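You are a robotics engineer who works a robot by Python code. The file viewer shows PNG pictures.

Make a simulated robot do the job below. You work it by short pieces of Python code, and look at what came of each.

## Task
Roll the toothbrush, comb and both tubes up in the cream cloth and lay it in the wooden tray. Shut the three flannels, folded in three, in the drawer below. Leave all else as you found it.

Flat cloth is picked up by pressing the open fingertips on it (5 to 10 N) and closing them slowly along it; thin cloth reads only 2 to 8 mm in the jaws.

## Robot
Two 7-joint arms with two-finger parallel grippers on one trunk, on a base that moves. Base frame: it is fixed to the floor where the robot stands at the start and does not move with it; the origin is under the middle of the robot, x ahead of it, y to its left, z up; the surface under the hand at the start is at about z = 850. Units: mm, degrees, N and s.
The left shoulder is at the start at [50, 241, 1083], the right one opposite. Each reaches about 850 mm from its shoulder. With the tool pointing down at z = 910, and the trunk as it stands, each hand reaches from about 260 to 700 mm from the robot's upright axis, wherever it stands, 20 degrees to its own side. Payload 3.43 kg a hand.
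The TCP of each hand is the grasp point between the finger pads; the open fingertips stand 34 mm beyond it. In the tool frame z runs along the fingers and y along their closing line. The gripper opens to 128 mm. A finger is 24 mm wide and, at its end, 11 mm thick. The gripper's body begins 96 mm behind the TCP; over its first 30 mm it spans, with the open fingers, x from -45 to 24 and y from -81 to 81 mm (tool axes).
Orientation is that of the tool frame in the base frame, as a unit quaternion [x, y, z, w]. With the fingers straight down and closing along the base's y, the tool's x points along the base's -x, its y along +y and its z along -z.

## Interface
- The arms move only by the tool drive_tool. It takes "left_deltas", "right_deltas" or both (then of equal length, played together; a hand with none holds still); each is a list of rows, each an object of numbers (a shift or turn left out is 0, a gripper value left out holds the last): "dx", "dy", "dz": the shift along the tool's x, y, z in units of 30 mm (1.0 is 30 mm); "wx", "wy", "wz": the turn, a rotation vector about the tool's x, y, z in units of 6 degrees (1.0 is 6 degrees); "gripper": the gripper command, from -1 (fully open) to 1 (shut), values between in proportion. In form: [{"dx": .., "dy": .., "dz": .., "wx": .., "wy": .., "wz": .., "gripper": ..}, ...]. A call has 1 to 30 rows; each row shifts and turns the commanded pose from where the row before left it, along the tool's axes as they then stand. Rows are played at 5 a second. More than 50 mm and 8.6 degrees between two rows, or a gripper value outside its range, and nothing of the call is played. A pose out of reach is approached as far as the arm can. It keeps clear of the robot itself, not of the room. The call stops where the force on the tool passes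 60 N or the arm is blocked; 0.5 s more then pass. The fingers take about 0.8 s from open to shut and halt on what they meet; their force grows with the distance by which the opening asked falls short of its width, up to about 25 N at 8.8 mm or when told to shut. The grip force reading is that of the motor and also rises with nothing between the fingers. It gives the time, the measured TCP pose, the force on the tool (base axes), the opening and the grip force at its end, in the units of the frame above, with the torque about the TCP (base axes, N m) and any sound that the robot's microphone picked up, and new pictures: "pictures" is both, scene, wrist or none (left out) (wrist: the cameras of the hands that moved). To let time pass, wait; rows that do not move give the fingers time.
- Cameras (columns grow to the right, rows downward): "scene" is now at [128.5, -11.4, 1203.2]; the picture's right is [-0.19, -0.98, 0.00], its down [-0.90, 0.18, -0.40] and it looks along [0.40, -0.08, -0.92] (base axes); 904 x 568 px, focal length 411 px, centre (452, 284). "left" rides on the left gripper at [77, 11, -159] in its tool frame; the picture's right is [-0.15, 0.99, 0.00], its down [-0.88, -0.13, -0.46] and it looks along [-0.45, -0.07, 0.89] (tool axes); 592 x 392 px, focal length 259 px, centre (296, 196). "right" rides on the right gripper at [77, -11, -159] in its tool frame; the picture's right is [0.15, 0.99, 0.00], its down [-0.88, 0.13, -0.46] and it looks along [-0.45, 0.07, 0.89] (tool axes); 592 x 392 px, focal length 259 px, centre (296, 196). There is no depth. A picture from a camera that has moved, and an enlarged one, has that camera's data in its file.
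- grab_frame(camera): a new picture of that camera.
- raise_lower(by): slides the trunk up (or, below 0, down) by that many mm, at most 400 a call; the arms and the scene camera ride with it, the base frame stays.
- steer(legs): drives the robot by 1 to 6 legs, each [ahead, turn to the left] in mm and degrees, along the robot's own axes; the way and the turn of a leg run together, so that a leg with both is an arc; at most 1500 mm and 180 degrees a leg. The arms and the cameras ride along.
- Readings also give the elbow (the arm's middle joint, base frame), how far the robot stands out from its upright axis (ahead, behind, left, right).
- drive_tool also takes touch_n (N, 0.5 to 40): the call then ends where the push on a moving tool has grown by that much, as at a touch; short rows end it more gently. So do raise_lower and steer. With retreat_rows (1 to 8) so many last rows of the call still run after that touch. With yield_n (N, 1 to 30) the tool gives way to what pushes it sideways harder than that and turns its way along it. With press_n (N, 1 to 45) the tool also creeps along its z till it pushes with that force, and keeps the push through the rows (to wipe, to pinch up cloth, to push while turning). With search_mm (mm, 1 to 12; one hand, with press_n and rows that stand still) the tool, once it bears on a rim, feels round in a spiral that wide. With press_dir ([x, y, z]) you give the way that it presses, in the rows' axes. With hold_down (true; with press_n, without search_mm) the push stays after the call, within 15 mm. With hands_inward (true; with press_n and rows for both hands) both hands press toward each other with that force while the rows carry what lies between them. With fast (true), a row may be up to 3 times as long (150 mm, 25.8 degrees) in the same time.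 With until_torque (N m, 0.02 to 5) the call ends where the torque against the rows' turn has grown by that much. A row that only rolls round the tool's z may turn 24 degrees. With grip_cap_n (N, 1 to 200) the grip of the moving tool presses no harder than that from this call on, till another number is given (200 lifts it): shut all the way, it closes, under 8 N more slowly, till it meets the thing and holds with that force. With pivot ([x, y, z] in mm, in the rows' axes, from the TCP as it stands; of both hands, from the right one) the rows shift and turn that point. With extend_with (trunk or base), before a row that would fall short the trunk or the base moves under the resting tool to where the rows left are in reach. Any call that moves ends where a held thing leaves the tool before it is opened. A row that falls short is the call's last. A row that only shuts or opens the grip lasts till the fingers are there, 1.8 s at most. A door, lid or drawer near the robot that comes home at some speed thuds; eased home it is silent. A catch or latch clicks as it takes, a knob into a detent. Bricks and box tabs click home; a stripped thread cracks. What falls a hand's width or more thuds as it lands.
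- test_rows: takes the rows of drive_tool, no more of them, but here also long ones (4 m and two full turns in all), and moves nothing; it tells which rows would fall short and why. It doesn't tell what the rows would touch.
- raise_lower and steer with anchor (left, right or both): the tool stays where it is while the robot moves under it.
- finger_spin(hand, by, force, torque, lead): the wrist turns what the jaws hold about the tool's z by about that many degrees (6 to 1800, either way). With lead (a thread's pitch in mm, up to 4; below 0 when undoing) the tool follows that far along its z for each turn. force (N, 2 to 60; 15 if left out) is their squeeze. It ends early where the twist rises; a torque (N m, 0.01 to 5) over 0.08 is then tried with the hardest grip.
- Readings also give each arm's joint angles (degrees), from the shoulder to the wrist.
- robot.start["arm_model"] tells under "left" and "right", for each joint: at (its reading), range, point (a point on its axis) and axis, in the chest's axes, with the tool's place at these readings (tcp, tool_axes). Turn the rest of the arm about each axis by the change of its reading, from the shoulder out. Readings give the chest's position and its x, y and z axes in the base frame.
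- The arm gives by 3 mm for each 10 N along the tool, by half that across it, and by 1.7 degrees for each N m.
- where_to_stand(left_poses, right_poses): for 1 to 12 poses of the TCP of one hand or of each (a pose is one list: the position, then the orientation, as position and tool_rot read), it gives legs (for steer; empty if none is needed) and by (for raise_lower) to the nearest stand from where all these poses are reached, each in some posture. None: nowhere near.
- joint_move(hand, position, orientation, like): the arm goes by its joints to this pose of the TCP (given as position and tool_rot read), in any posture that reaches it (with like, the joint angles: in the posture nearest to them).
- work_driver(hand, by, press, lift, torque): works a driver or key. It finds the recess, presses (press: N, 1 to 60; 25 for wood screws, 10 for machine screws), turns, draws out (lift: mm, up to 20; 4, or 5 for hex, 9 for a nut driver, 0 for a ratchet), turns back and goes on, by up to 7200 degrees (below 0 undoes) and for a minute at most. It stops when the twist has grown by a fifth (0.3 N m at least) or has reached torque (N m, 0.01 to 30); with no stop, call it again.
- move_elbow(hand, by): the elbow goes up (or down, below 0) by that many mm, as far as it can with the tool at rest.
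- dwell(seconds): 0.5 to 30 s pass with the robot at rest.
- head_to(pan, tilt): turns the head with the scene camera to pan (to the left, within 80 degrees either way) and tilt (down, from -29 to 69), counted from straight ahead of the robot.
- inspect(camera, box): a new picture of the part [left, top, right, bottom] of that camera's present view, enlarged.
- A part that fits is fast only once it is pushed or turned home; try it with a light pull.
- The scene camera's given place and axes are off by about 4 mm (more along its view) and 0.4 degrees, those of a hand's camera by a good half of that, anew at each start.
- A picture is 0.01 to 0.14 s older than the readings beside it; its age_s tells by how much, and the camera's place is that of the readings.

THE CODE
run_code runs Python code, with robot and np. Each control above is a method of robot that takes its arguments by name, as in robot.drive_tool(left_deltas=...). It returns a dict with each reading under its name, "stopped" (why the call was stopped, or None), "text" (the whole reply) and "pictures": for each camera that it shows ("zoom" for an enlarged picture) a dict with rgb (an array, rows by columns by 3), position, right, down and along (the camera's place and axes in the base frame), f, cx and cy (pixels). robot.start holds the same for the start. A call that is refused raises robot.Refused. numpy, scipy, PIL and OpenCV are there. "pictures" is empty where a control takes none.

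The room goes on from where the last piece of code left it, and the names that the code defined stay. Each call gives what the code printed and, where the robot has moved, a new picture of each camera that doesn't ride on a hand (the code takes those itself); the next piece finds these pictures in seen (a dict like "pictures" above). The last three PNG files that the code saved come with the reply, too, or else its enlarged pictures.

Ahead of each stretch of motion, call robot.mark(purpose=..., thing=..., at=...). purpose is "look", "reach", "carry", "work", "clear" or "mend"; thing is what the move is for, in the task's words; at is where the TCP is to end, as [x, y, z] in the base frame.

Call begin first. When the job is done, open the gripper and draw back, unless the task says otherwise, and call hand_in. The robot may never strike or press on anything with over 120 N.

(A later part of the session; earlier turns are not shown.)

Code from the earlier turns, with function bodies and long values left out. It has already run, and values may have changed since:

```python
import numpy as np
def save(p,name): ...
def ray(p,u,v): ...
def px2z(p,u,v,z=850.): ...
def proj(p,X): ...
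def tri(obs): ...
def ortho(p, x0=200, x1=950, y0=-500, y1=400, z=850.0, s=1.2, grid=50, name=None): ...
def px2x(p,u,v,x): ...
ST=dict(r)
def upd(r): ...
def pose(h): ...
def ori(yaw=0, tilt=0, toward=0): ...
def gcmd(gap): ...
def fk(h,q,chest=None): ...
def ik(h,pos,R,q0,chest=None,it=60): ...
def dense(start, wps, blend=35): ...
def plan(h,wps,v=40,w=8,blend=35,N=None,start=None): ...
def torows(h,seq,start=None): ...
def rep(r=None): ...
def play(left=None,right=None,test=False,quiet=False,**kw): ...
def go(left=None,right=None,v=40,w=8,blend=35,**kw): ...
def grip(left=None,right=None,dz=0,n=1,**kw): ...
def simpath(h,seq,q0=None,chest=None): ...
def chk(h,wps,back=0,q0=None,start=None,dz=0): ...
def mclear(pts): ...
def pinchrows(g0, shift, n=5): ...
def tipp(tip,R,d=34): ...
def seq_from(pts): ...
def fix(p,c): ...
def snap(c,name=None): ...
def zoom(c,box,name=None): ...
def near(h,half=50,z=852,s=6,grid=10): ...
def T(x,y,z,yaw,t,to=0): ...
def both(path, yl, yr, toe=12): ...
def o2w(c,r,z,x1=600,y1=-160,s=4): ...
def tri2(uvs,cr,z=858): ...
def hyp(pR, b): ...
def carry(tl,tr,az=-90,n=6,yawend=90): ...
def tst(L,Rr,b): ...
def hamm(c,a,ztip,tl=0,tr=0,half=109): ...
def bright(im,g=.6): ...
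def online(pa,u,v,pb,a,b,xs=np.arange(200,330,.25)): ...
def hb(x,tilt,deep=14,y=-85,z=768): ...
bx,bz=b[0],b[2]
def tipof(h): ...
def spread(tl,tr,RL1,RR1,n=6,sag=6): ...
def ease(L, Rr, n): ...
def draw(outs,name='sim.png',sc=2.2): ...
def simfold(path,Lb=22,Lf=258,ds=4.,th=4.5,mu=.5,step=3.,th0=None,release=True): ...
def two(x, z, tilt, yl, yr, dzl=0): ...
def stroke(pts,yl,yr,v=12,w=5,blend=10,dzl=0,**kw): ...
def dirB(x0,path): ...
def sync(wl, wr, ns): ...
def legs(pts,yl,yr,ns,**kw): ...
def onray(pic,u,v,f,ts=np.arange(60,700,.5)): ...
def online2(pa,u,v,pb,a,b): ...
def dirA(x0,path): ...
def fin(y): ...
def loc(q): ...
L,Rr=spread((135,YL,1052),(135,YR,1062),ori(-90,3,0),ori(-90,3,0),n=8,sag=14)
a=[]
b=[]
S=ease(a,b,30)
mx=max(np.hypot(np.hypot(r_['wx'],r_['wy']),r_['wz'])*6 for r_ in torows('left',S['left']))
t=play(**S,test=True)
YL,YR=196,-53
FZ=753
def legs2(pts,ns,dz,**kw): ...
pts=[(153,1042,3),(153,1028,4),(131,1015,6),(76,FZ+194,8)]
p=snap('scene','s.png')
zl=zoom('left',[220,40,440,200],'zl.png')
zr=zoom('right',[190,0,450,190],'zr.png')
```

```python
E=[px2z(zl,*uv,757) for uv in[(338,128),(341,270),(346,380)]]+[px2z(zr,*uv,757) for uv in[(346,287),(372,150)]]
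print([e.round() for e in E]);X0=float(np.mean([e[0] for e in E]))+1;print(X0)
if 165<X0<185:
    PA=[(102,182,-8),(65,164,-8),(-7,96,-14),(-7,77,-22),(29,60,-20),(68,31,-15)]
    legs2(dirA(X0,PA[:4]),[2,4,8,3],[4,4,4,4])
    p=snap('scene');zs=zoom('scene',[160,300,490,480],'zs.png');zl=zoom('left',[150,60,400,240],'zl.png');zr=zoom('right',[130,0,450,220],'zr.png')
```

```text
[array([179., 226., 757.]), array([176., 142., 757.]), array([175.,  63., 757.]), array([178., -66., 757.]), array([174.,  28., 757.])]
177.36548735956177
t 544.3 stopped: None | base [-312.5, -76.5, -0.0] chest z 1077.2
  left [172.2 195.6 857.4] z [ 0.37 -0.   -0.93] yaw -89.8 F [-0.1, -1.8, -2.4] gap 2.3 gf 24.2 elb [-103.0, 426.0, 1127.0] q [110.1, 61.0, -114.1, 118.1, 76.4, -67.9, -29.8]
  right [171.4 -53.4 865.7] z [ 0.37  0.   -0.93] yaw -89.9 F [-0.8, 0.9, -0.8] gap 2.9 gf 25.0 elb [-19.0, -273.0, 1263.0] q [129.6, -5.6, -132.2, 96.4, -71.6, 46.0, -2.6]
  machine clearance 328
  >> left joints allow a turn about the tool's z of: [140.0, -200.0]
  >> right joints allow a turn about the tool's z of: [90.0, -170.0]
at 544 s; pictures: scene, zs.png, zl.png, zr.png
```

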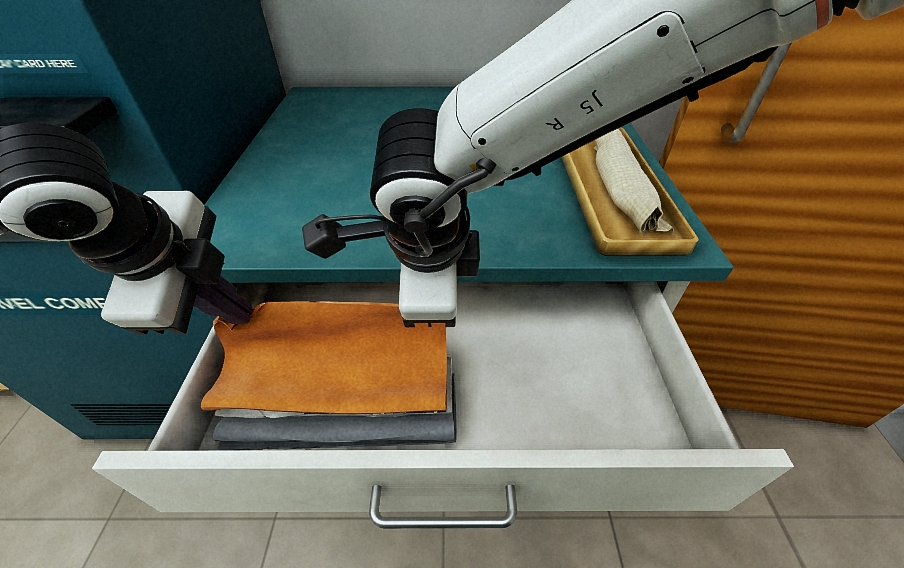

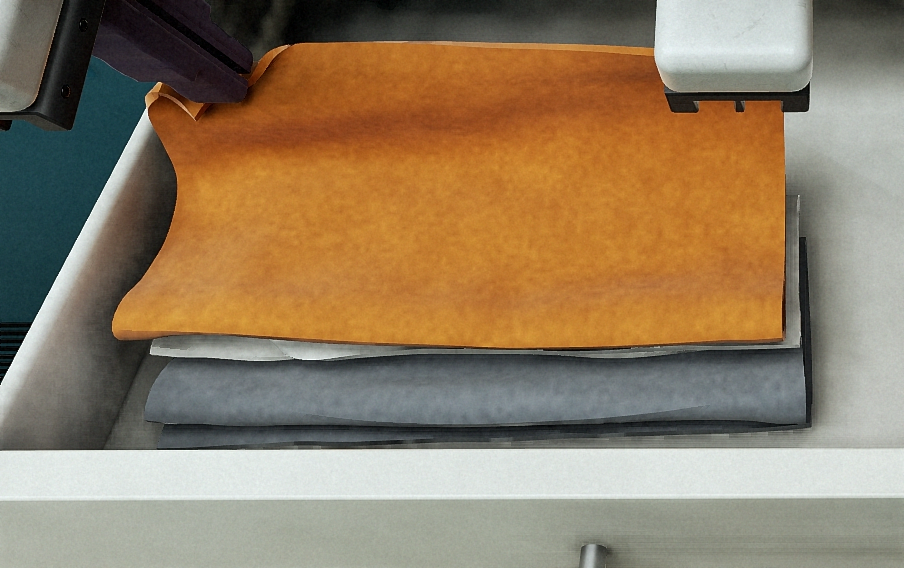

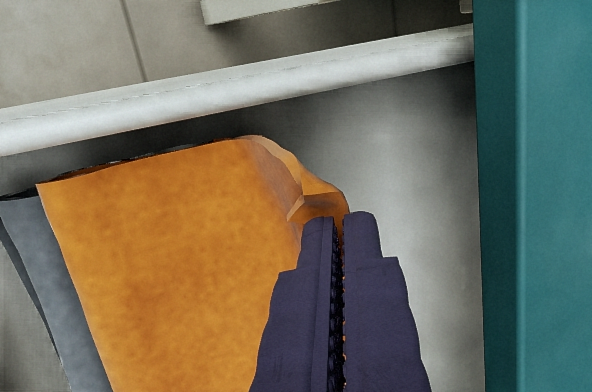

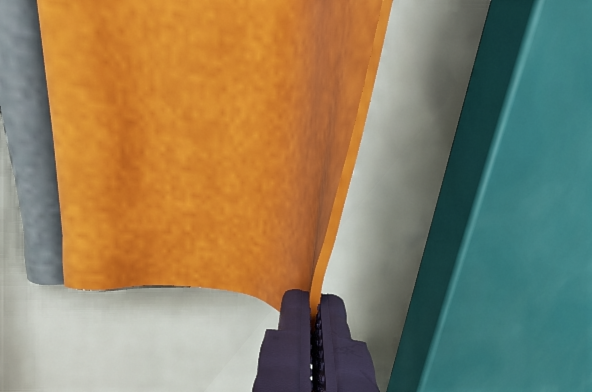

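```python
print([px2z(p,*uv,764).round() for uv in[(203,408),(340,412),(446,410)]])
legs2(dirA(X0,[(29,60,-22),(71,31,-20)]),[4,6],[3,1])
p=snap('scene');zs=zoom('scene',[160,300,490,480],'zs.png');zl=zoom('left',[190,60,440,240],'zl.png');zr=zoom('right',[160,0,480,220],'zr.png')
```

```text
[array([ 87., 229., 764.]), array([ 81.,  61., 764.]), array([ 84., -67., 764.])]
t 546.9 stopped: None | base [-312.5, -76.5, -0.0] chest z 1078.0
  left [ 94.7 196.4 814.7] z [ 0.34  0.   -0.94] yaw -89.9 F [0.3, -0.1, -1.5] gap 2.3 gf 24.6 elb [-137.0, 447.0, 1105.0] q [106.2, 69.0, -117.4, 132.8, 66.6, -68.9, -21.3]
  right [ 95.1 -52.1 816.4] z [ 0.35 -0.   -0.94] yaw -90.1 F [-0.6, 1.6, 0.9] gap 2.9 gf 25.5 elb [-10.0, -265.0, 1249.0] q [126.2, -7.2, -129.2, 109.1, -86.0, 46.6, 18.9]
  machine clearance 394
  >> left joints allow a turn about the tool's z of: [150.0, -190.0]
  >> right joints allow a turn about the tool's z of: [150.0, -190.0]
at 548 s; pictures: scene, zs.png, zl.png, zr.png
```

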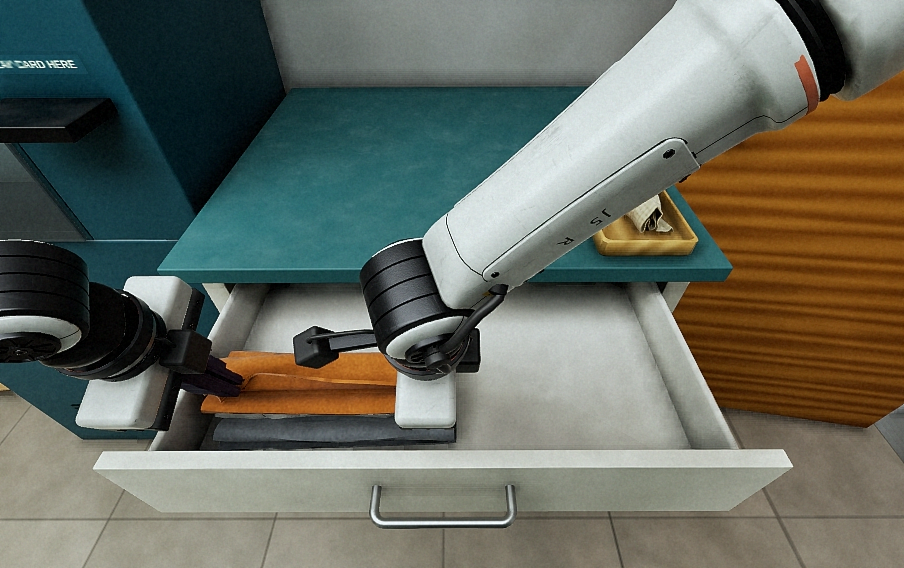

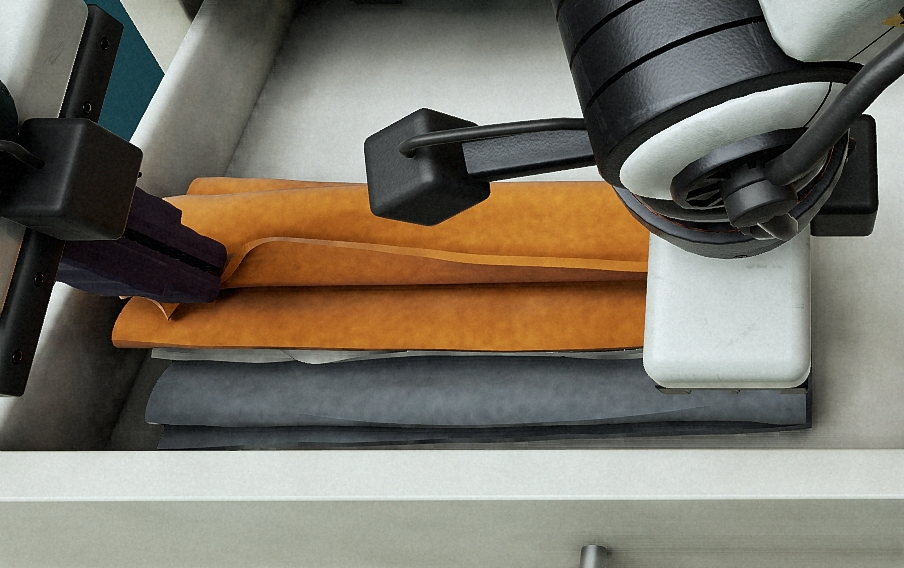

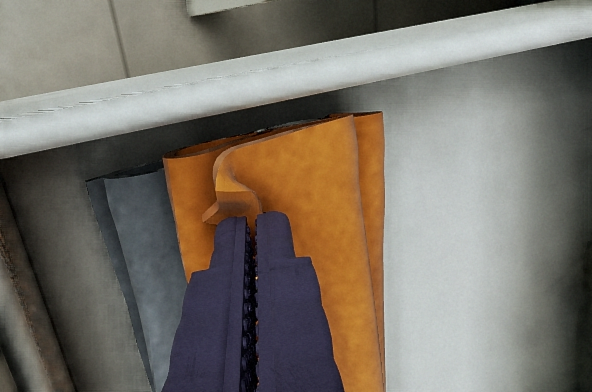

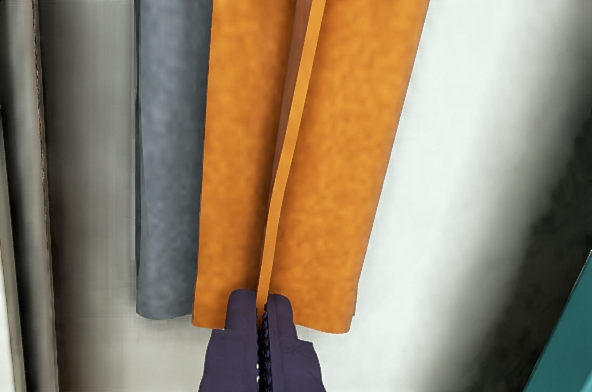

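```python
robot.mark(purpose="clear",thing="orange flannel",at=[90,YR,900])
def fin(y): return [T(107,y,784,-90,15,0),T(104,y,782,-90,8,0),T(72,y,781,-90,2,0),T(78,y,830,-90,2,0),T(90,y,880,-90,2,0)]
S=sync(fin(YL),fin(YR),[2,2,5,3,3]);gs=[14,26,36,42,42,38,34,30,26,26,26,26,26,26,26]
for h in S: S[h]=[(a,b,g) for (a,b,_),g in zip(S[h],gs)]
play(**S)
p=snap('scene');zs=zoom('scene',[160,300,490,480],'zs.png');zl=zoom('left',[170,50,420,230],'zl.png');zr=zoom('right',[160,0,480,220],'zr.png')
```

```text
t 551.1 stopped: None | base [-312.5, -76.5, -0.0] chest z 1078.8
  left [ 88.5 196.5 914.2] z [ 0.04 -0.   -1.  ] yaw -90.0 F [0.6, -0.6, -1.6] gap 25.9 gf 0.0 elb [-113.0, 427.0, 1150.0] q [118.0, 61.4, -109.3, 117.4, 102.4, -87.7, -36.2]
  right [ 89.2 -53.2 914.7] z [ 0.03  0.   -1.  ] yaw -90.2 F [-0.8, 1.5, 0.4] gap 25.7 gf 0.1 elb [-3.0, -325.0, 1247.0] q [124.4, 4.6, -115.1, 95.1, -57.0, 68.6, -13.4]
  machine clearance 332
  >> left joints allow a turn about the tool's z of: [130.0, -210.0]
  >> right joints allow a turn about the tool's z of: [180.0, -160.0]
at 551 s; pictures: scene, zs.png, zl.png, zr.png
```

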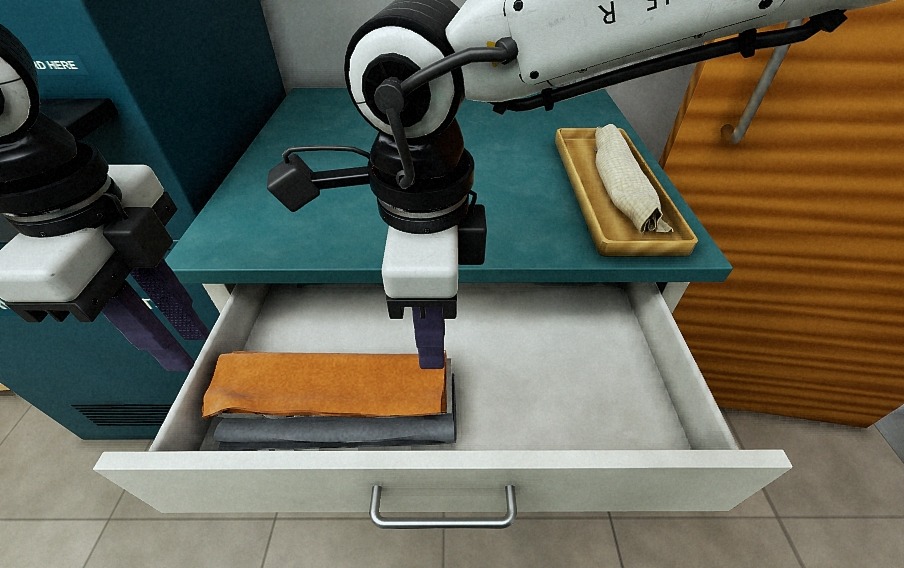

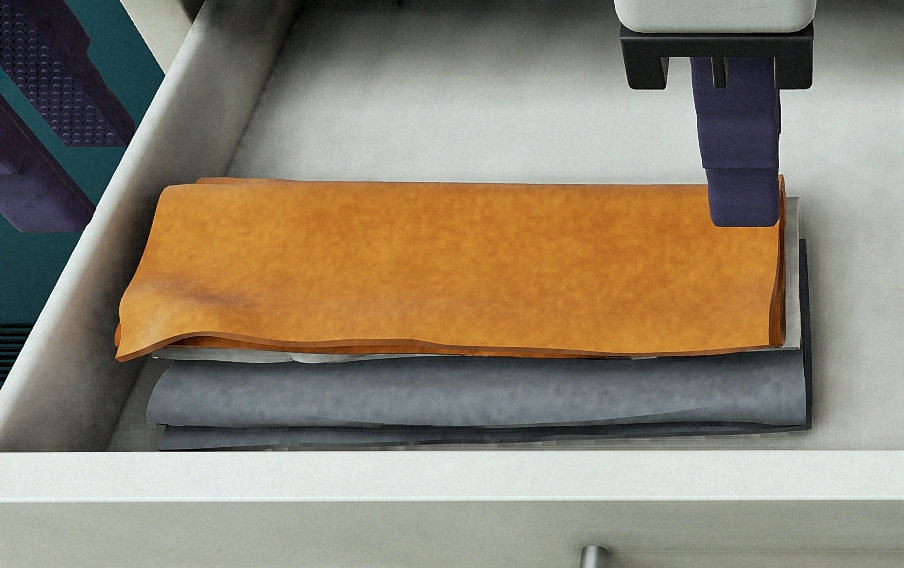

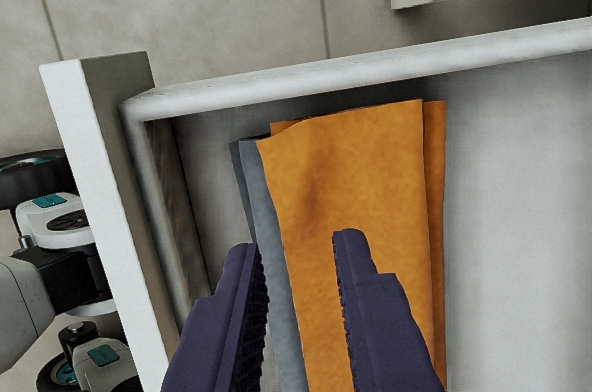

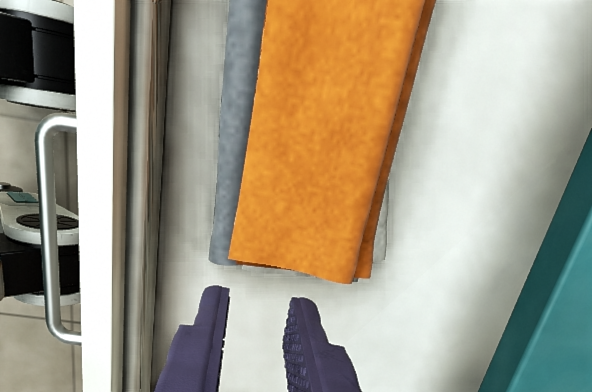

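```python
print('near-left top',tri([(zs,117,357),(zl,256,141)])[0].round(),'far-left',tri([(zs,162,188),(zl,420,100)])[0].round(),'near-right',tri([(zs,770,345),(zr,229,260)])[0].round())
bnow=online(zoom('scene',[340,470,540,560]),450,350,zr,(47,130),(52,310),np.arange(-100,30,.25)) if False else None
zb=zoom('scene',[350,470,540,560],'zb.png')
print('bar',px2z(p,440,524,767.5).round(1),px2z(zr,48,220,767.5).round(1))
bx=float(px2z(zr,48,220,767.5)[0])
wr=[T(20,-75,885,-90,6,0)+(22,),hb(bx,11,-55,z=bz)+(22,),hb(bx,11,14,z=bz)+(22,)]
wl=[T(70,205,900,-90,2,0),T(40,220,960,-90,0,0)]
push=[hb(30,28,14,z=bz),hb(110,50,14,z=bz),hb(200,66,14,z=bz),hb(265,69,14,z=bz)]
t=go(right=wr+push,test=True);t=go(right=wr,left=wl,test=True)
```

```text
near-left top [ 75. 223. 767.] far-left [159. 232. 776.] near-right [ 76. -61. 775.]
bar [-39.8 -61.7 767.5] [-42.4 -52.8 767.5]
16 rows: every row is in reach
7 rows: every row is in reach
at 551 s; pictures: scene, zb.png
```

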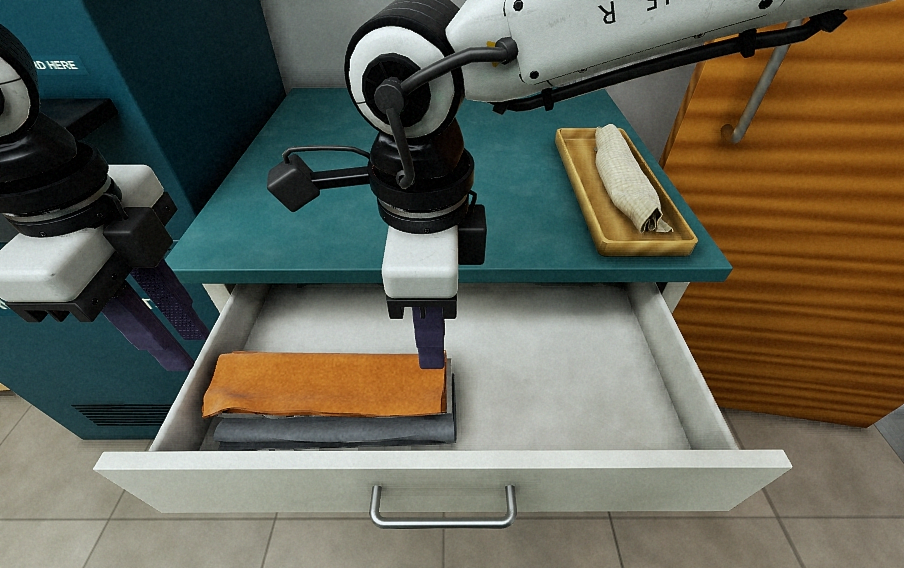

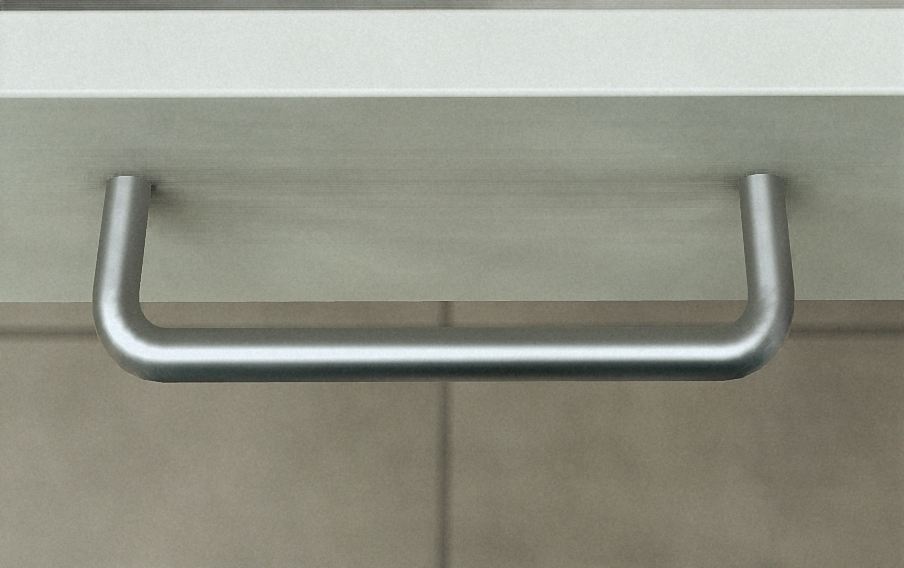

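```python
bx=-40
robot.mark(purpose="reach",thing="drawer handle",at=[-44,-85,787])
wr=[T(-25,-80,880,-90,8,0)+(22,),hb(bx,11,-55,z=bz)+(22,),hb(bx,11,14,z=bz)+(22,)]
r=go(right=wr,left=wl,v=24,blend=15)
zr=zoom('right',[176,85,416,245],'zr.png')
if not r['stopped'] and abs(ST['right_ft_force'][2])<6:
    robot.mark(purpose="work",thing="drawer",at=[246,-85,775])
    grip(right=0,n=2)
    if 6<ST['right_finger_gap']<15:
        go(right=[hb(30,28,14,z=bz),hb(110,50,14,z=bz),hb(190,65,14,z=bz),hb(235,69,14,z=bz)],v=15,w=4,yield_n=8)
    p=snap('scene','s.png');zr=zoom('right',[176,85,416,245],'zr2.png')
```

```text
t 554.0 stopped: None | base [-312.5, -76.5, -0.0] chest z 1078.4
  left [ 39.5 220.4 993.7] z [ 0. -0. -1.] yaw -90.0 F [1.0, -0.2, -1.2] gap 25.9 gf 0.0 elb [-151.0, 443.0, 1157.0] q [127.2, 67.6, -102.3, 119.4, 113.3, -102.1, -36.9]
  right [-43.9 -85.7 786. ] z [ 0.19 -0.   -0.98] yaw -90.2 F [-1.8, -0.6, -0.6] gap 22.7 gf 0.0 elb [-23.0, -249.0, 1261.0] q [129.4, -9.9, -126.6, 129.2, -90.7, 41.0, 39.8]
  machine clearance 361
  >> left joints allow a turn about the tool's z of: [130.0, -210.0]
  >> right joints allow a turn about the tool's z of: [130.0, -80.0]
t 555.2 stopped: None | base [-312.5, -76.5, -0.0] chest z 1078.4
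  left [ 39.8 220.3 993.5] z [ 0. -0. -1.] yaw -90.0 F [1.1, -0.1, -1.1] gap 25.9 gf 0.1 elb [-151.0, 443.0, 1158.0] q [127.2, 67.5, -102.3, 119.4, 113.3, -102.1, -36.9]
  right [-42.5 -85.6 786.2] z [ 0.19  0.   -0.98] yaw -89.7 F [2.9, -0.5, 0.4] gap 9.7 gf 25.7 elb [-23.0, -249.0, 1262.0] q [129.5, -10.1, -126.6, 129.3, -91.2, 41.1, 39.9]
  machine clearance 361
  >> right joints allow a turn about the tool's z of: [130.0, -80.0]
t 557.7 stopped: stopped in row 10 (right hand): the arm was blocked (hand on something outside); the commanded pose is now the measured one | base [-312.2, -76.4, -0.0] chest z 1078.1
  left [ 41.1 220.4 993.8] z [ 0. -0. -1.] yaw -90.0 F [0.2, -0.1, -0.6] gap 25.9 gf 0.1 elb [-150.0, 443.0, 1158.0] q [127.2, 67.4, -102.2, 119.2, 113.4, -102.2, -36.9]
  right [ 69.9 -85.4 780.5] z [ 0.68  0.   -0.73] yaw -89.4 F [9.5, 2.3, -1.1] gap 9.7 gf 24.6 elb [-2.0, -216.0, 1210.0] q [119.6, -16.7, -134.4, 125.5, -126.5, 67.0, 64.5]
  machine clearance 360
  >> right joints allow a turn about the tool's z of: [160.0, 0.0]
  >> stops so far: 1
  >> stopped in row 10 (right hand): the arm was blocked (hand on something outside); the commanded pose is now the measured one
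at 558 s; pictures: scene, zr.png, s.png, zr2.png
```

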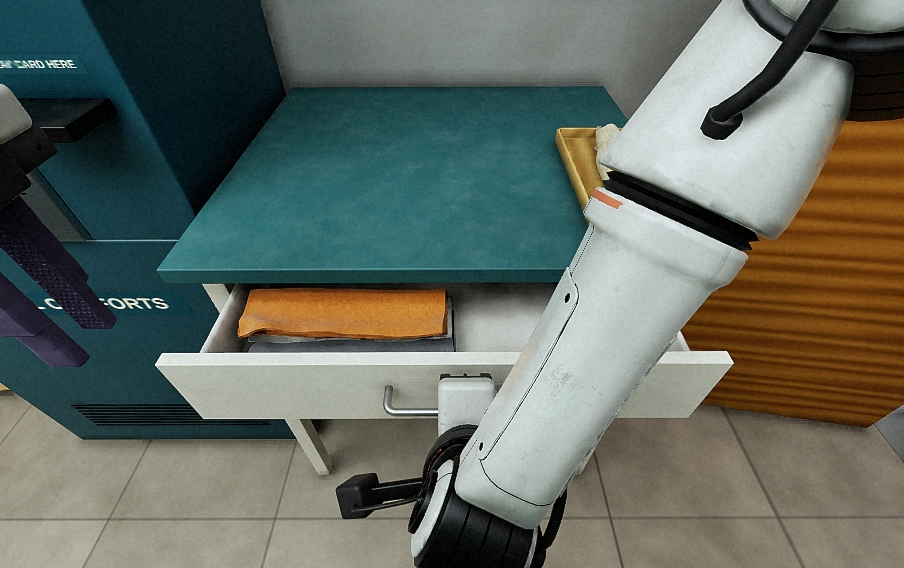

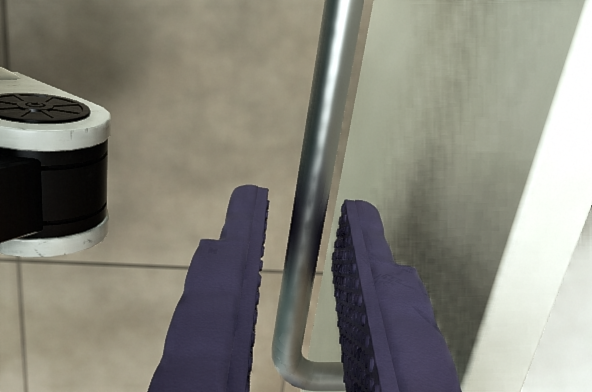

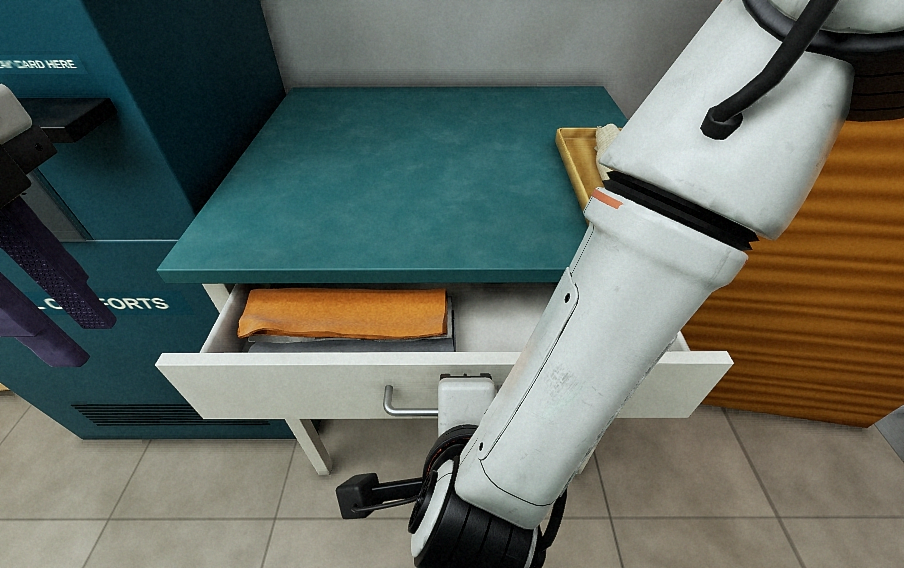

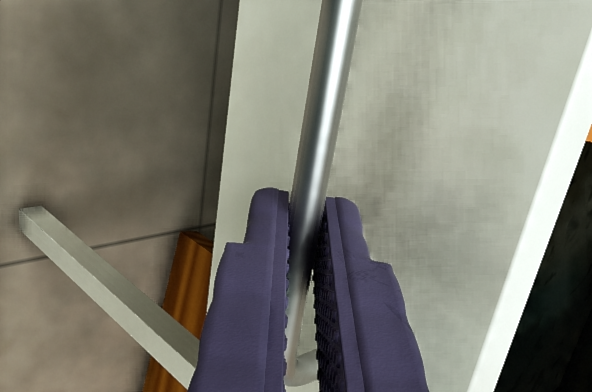

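```python
print(ST['text'][:1800])
zs=zoom('scene',[200,260,500,380],'zs.png')
rest=[hb(130,52,14,z=bz),hb(190,64,14,z=bz),hb(240,69,14,z=bz),hb(265,69,14,z=bz)]
t=go(right=rest,v=15,w=4,test=True);print(chk('right',rest))
```

```text
time_s: 557.7
left_position: [41.1, 220.4, 993.8]
left_tool_rot: [0.707, 0.707, -0.001, 0.002]
left_ft_force: [0.2, -0.1, -0.6]
left_moment: [0.1, -0.02, 0.04]
left_finger_gap: 25.9
left_gripper_force: 0.1
left_joint angles: [127.2, 67.4, -102.2, 119.2, 113.4, -102.2, -36.9]
left_elbow: [-150.0, 443.0, 1158.0]
right_position: [69.9, -85.4, 780.5]
right_tool_rot: [0.656, 0.661, 0.257, 0.258]
right_ft_force: [9.5, 2.3, -1.1]
right_moment: [-0.22, -0.42, -0.2]
right_finger_gap: 9.7
right_gripper_force: 24.6
right_joint angles: [119.6, -16.7, -134.4, 125.5, -126.5, 67.0, 64.5]
right_elbow: [-2.0, -216.0, 1210.0]
right joints allow a turn about the tool's z of: [160.0, 0.0]
trunk travel left (down, up): [-249.0, 152.0]
robot x, y, heading: [-312.2, -76.4, -0.0]
stands out: [420.0, 280.0, 580.0, 300.0]
chest position: [-312.5, -76.5, 1078.1]
chest axes: [[1.0, -0.0028, -0.0009], [0.0028, 1.0, -0.0001], [0.0009, 0.0001, 1.0]]
head pan, tilt: [0.1, 45.1]
stops so far: 1
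stopped in row 10 (right hand): the arm was blocked (hand on something outside); the commanded pose is now the measured one
13 rows: every row is in reach
{'err': np.float64(0.3), 'clear': 549, 'q': array([ 101.,  -13., -147.,   98., -153.,   77.,   59.]), 'elb': array([  35., -239., 1117.]), 'qmin': array([ 101.,  -23., -147.,   98., -153.,   69.,   59.]), 'qmax': array([ 118.,  -13., -137.,  123., -130.,   81.,   72.])}
at 558 s; pictures: scene, zs.png
```

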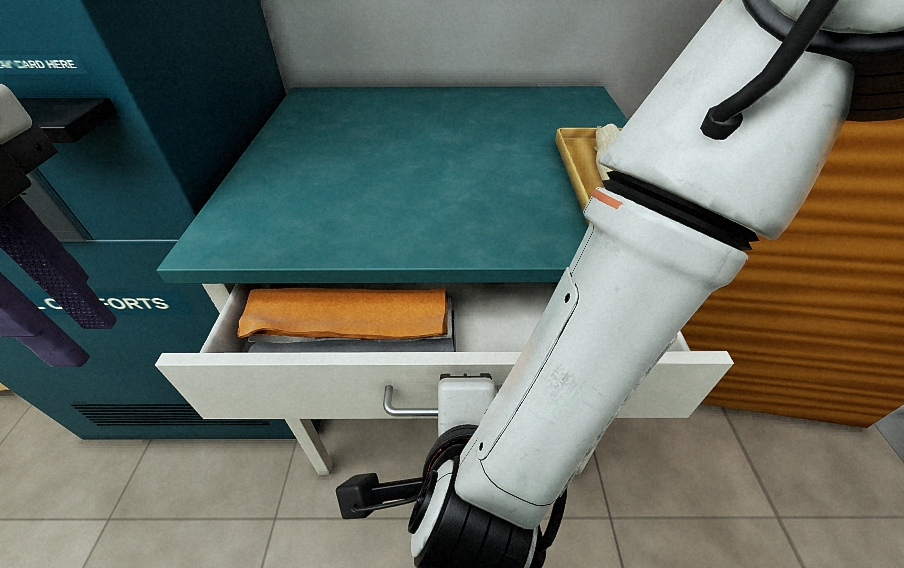

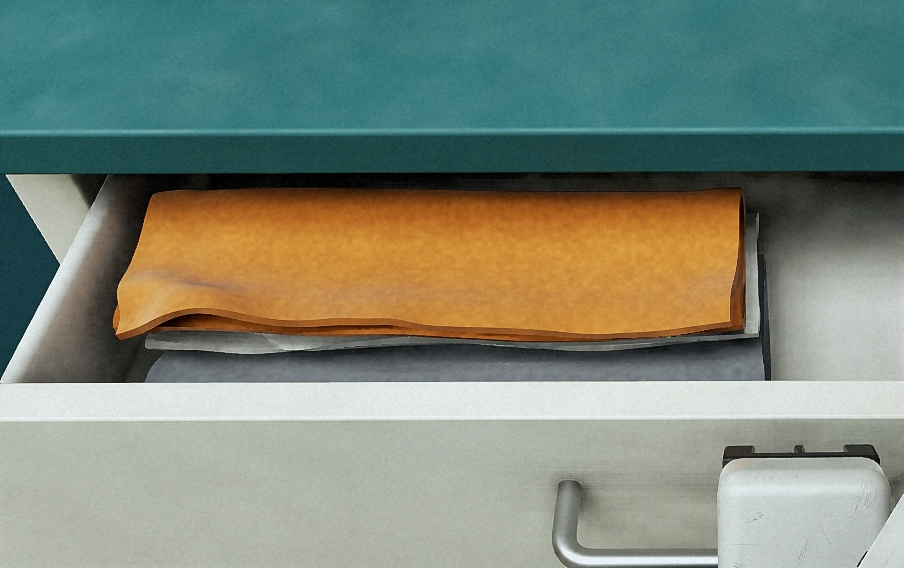

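```python
robot.mark(purpose="mend",thing="drawer",at=[70,-85,780])
r=upd(robot.move_elbow(hand='right',by=-110));rep(r)
rest=[hb(130,53,14,z=bz),hb(190,64,14,z=bz),hb(240,69,14,z=bz)]
t=go(right=rest,v=12,w=3,test=True)
if 'every row' in t:
    robot.mark(purpose="work",thing="drawer",at=[246,-85,775])
    go(right=rest,v=12,w=3,yield_n=8)
    p=snap('scene');zs=zoom('scene',[200,230,700,400],'zs.png');zr=zoom('right',[176,85,416,245],'zr2.png')
```

```text
t 558.9 stopped: None | base [-312.5, -76.5, -0.0] chest z 1078.3
  left [ 40.8 220.2 993.6] z [ 0. -0. -1.] yaw -90.0 F [0.6, -0.5, -0.6] gap 25.9 gf 0.0 elb [-150.0, 443.0, 1158.0] q [127.2, 67.5, -102.3, 119.3, 113.3, -102.1, -36.9]
  right [ 69.5 -85.7 780.5] z [ 0.68 -0.   -0.74] yaw -89.5 F [10.1, 1.9, -1.0] gap 9.7 gf 25.1 elb [45.0, -309.0, 1101.0] q [96.1, 1.3, -120.9, 125.4, -137.1, 90.0, 44.0]
  machine clearance 360
  >> stops so far: 1
14 rows: every row is in reach
t 562.1 stopped: None | base [-312.5, -76.5, -0.0] chest z 1078.3
  left [ 39.  219.9 994.6] z [ 0. -0. -1.] yaw -90.0 F [-0.1, -0.6, -0.4] gap 25.9 gf 0.1 elb [-150.0, 443.0, 1158.0] q [127.2, 67.4, -102.3, 119.3, 113.3, -102.1, -36.9]
  right [207.8 -85.5 774. ] z [ 0.93 -0.   -0.37] yaw -89.6 F [-15.0, -5.0, 4.5] gap 9.7 gf 25.1 elb [45.0, -288.0, 1074.0] q [91.9, -3.0, -135.7, 103.9, -161.7, 88.6, 48.1]
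  machine clearance 362
  >> right joints allow a turn about the tool's z of: [120.0, -230.0]
  >> stops so far: 1
at 562 s; pictures: scene, zs.png, zr2.png
```

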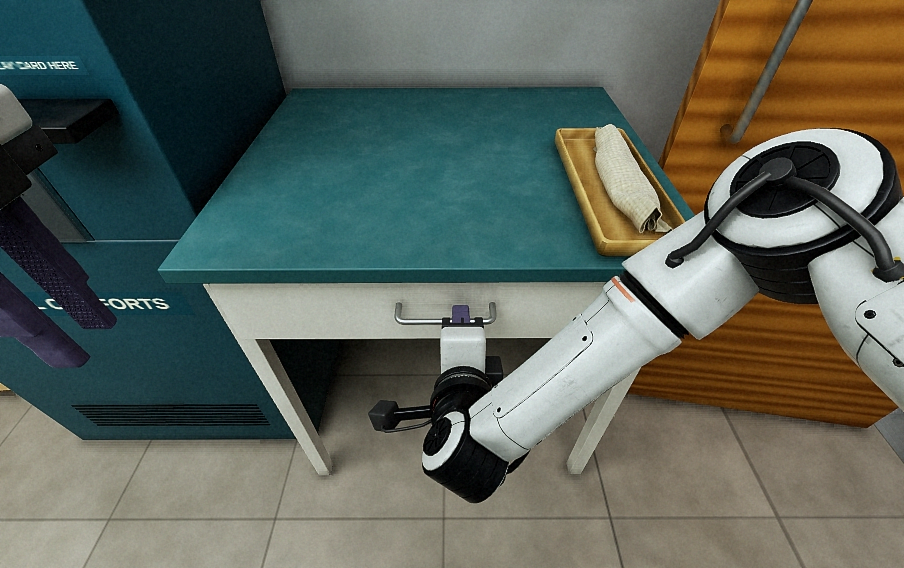

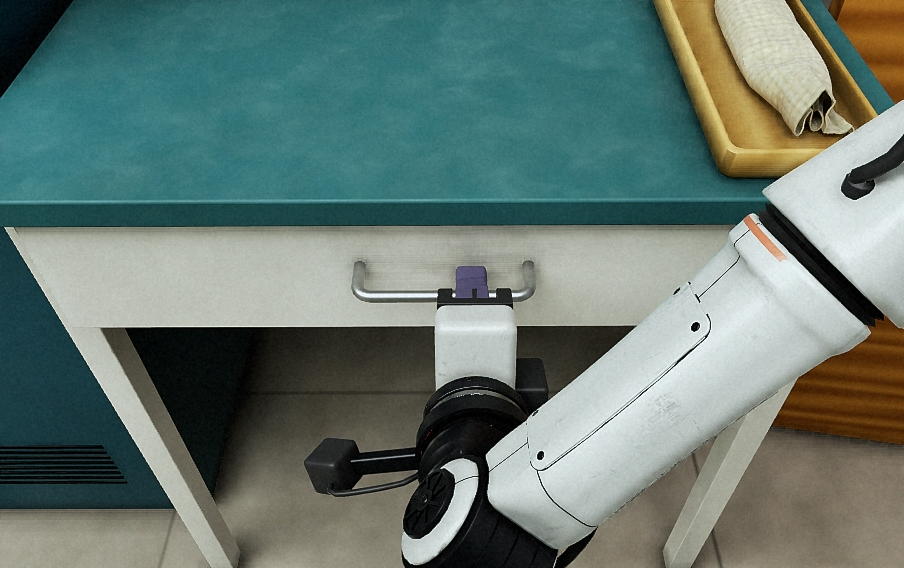

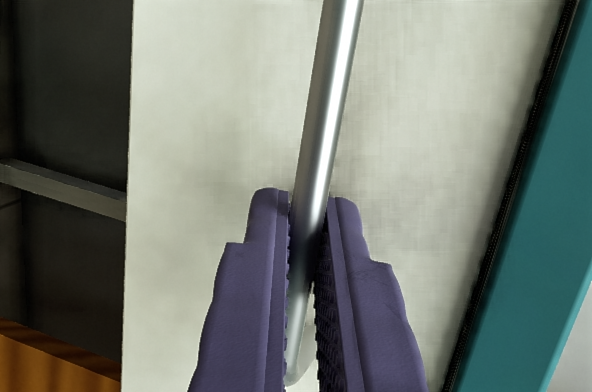

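```python
pR,RR=pose('right')
sq=[(pR+[d,0,0],RR,None) for d in (5,10,15,20,25,29,33,36,39,42,45,48,51)]
r=play(right=sq,touch_n=12);print([l for l in r['text'].split('\n') if 'sound' in l.lower() or 'stop' in l.lower() or 'heard' in l.lower()])
p=snap('scene');zs=zoom('scene',[380,260,540,360],'zs.png');zr=zoom('right',[176,85,416,245],'zr2.png')
print('bar',px2z(zs,200,280,767.5))
```

```text
t 565.2 stopped: None | base [-312.6, -76.5, -0.0] chest z 1078.3
  left [ 38.5 219.9 994.8] z [ 0.01 -0.   -1.  ] yaw -90.0 F [0.0, -0.7, -0.6] gap 25.9 gf 0.1 elb [-150.0, 443.0, 1158.0] q [127.2, 67.4, -102.3, 119.3, 113.3, -102.1, -36.9]
  right [254.7 -85.3 773.7] z [ 0.93 -0.   -0.37] yaw -89.8 F [-24.4, -3.6, 4.5] gap 9.9 gf 25.0 elb [45.0, -294.0, 1076.0] q [92.2, -1.9, -135.5, 95.8, -161.6, 79.8, 44.9]
  machine clearance 363
  >> right joints allow a turn about the tool's z of: [130.0, -230.0]
  >> heard: thud
  >> stops so far: 1
['heard: thud', 'stops so far: 1']
bar [243.91 -20.1  767.5 ]
at 565 s; pictures: scene, zs.png, zr2.png
```

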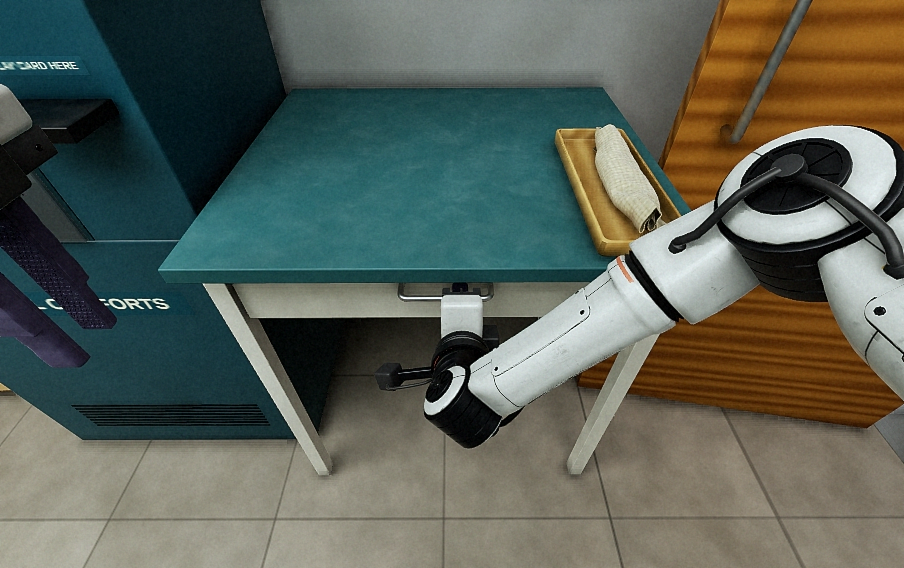

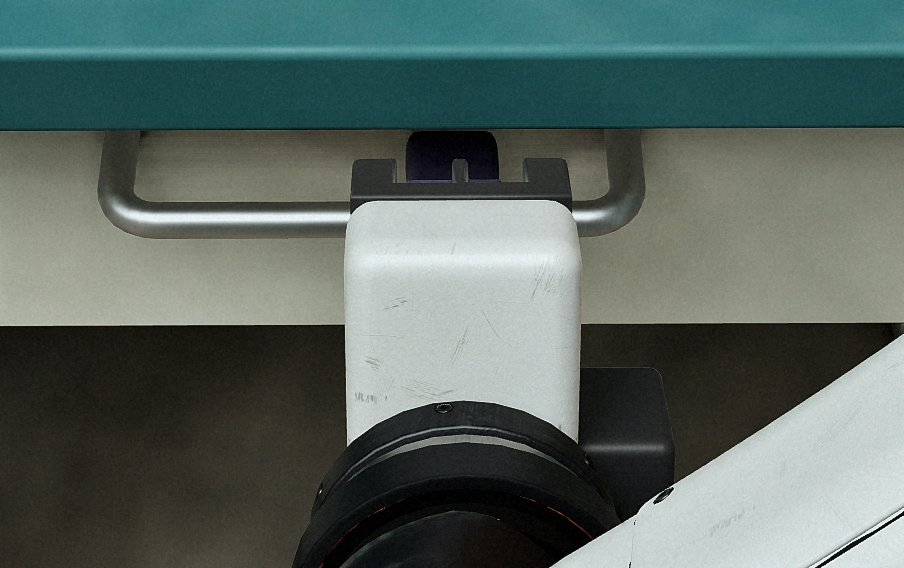

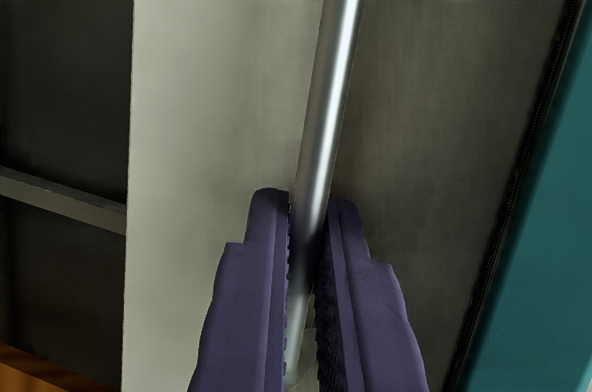

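```python
print('bar',px2z(zs,200,220,767.5).round(1))
robot.mark(purpose="clear",thing="drawer handle",at=[70,-260,900])
grip(right=26,n=2)
pR,RR=pose('right')
wr=[(pR+RR.apply([0,0,-70]),RR,30),T(140,-170,820,-90,45,0)+(70,),T(90,-290,900,-90,15,0)+(128,)]
pL,RL=pose('left');wl=[(pL,RL,128)]
t=go(right=wr,test=True)
if 'every row' in t: go(right=wr,left=wl,v=30,blend=20)
p=snap('scene','s.png');zs=zoom('scene',[380,260,540,360],'zs.png');zt=zoom('scene',[530,105,730,270],'zt.png')
print('bar',px2z(zs,200,220,767.5).round(1))
```

```text
bar [265.5 -18.8 767.5]
t 567.2 stopped: None | base [-312.5, -76.5, -0.0] chest z 1078.3
  left [ 40.1 220.2 994. ] z [ 0. -0. -1.] yaw -90.0 F [1.1, -0.4, -0.7] gap 25.9 gf 0.1 elb [-150.0, 443.0, 1158.0] q [127.2, 67.4, -102.2, 119.3, 113.3, -102.2, -36.9]
  right [254.7 -85.4 773.8] z [ 0.93 -0.   -0.37] yaw -89.5 F [-3.1, 0.9, -0.2] gap 25.7 gf 0.0 elb [46.0, -295.0, 1076.0] q [92.2, -1.8, -135.3, 96.1, -161.7, 80.1, 44.9]
  machine clearance 361
  >> right joints allow a turn about the tool's z of: [130.0, -230.0]
  >> stops so far: 1
10 rows: every row is in reach
t 570.4 stopped: None | base [-312.5, -76.5, -0.0] chest z 1078.0
  left [ 40.3 220.5 994.1] z [ 0. -0. -1.] yaw -89.8 F [0.2, -1.0, -1.5] gap 128.0 gf 0.0 elb [-150.0, 443.0, 1158.0] q [127.1, 67.4, -102.2, 119.1, 113.4, -102.3, -37.0]
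  right [  88.8 -290.8  928.9] z [ 0.27  0.01 -0.96] yaw -90.3 F [-0.4, -0.5, -0.2] gap 127.6 gf 0.0 elb [-112.0, -556.0, 1208.0] q [133.4, 53.0, -122.1, 128.7, -82.6, 72.1, -20.0]
  machine clearance 360
  >> left joints allow a turn about the tool's z of: [130.0, -210.0]
  >> right joints allow a turn about the tool's z of: [190.0, -150.0]
  >> stops so far: 1
bar [265.3 -18.7 767.5]
at 570 s; pictures: scene, s.png, zs.png, zt.png
```

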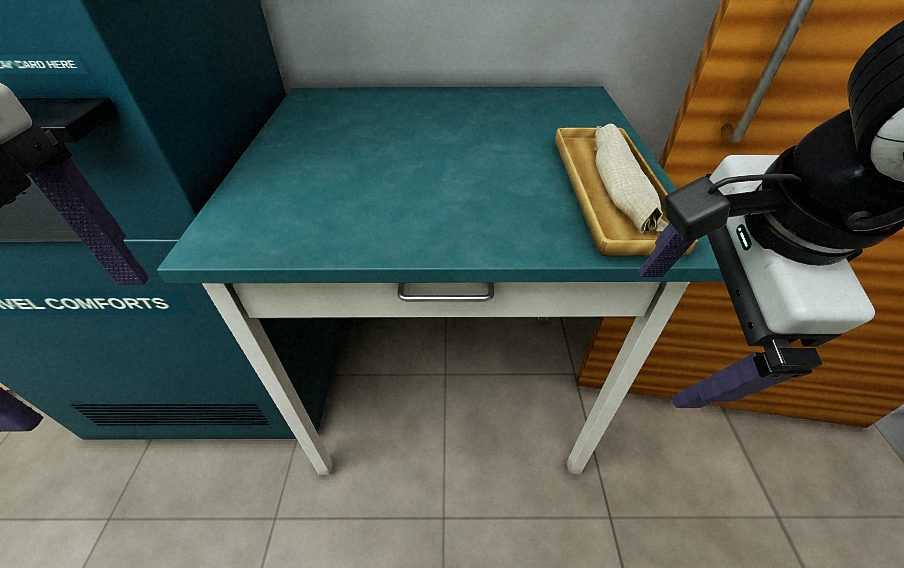

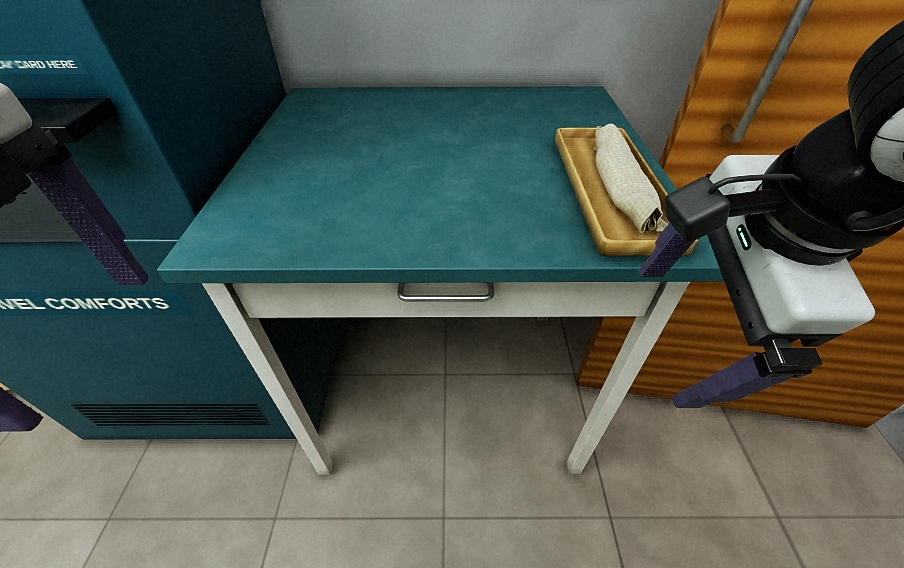

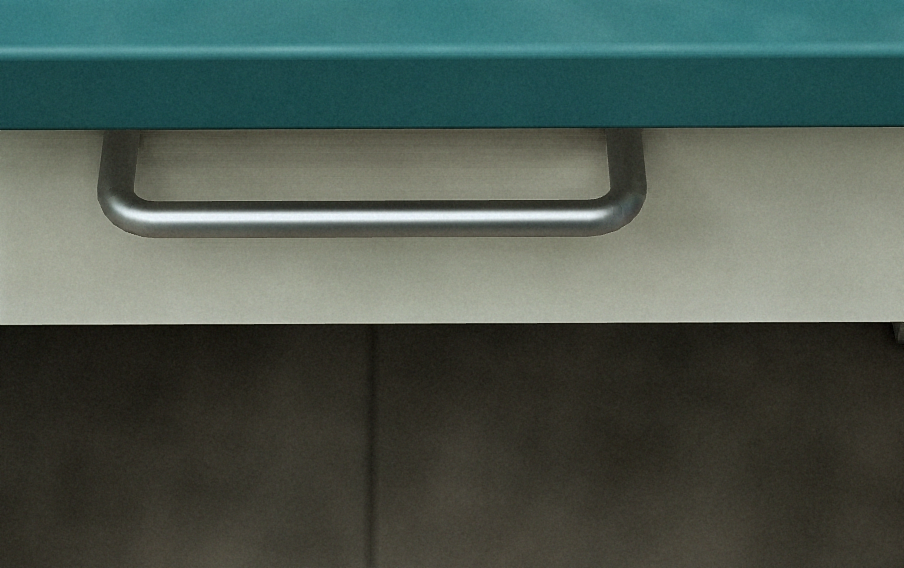

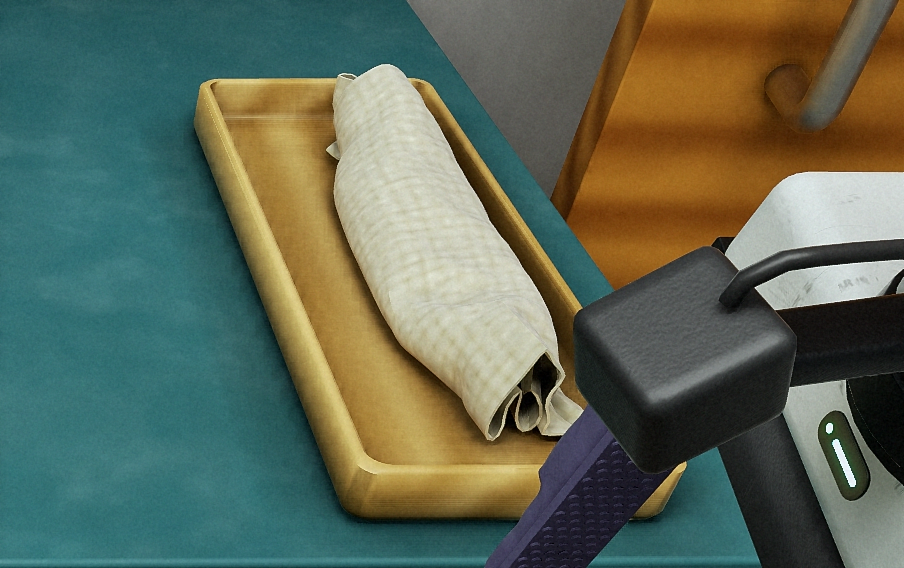

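Request:
hand_in()

```text
Handed in.
```

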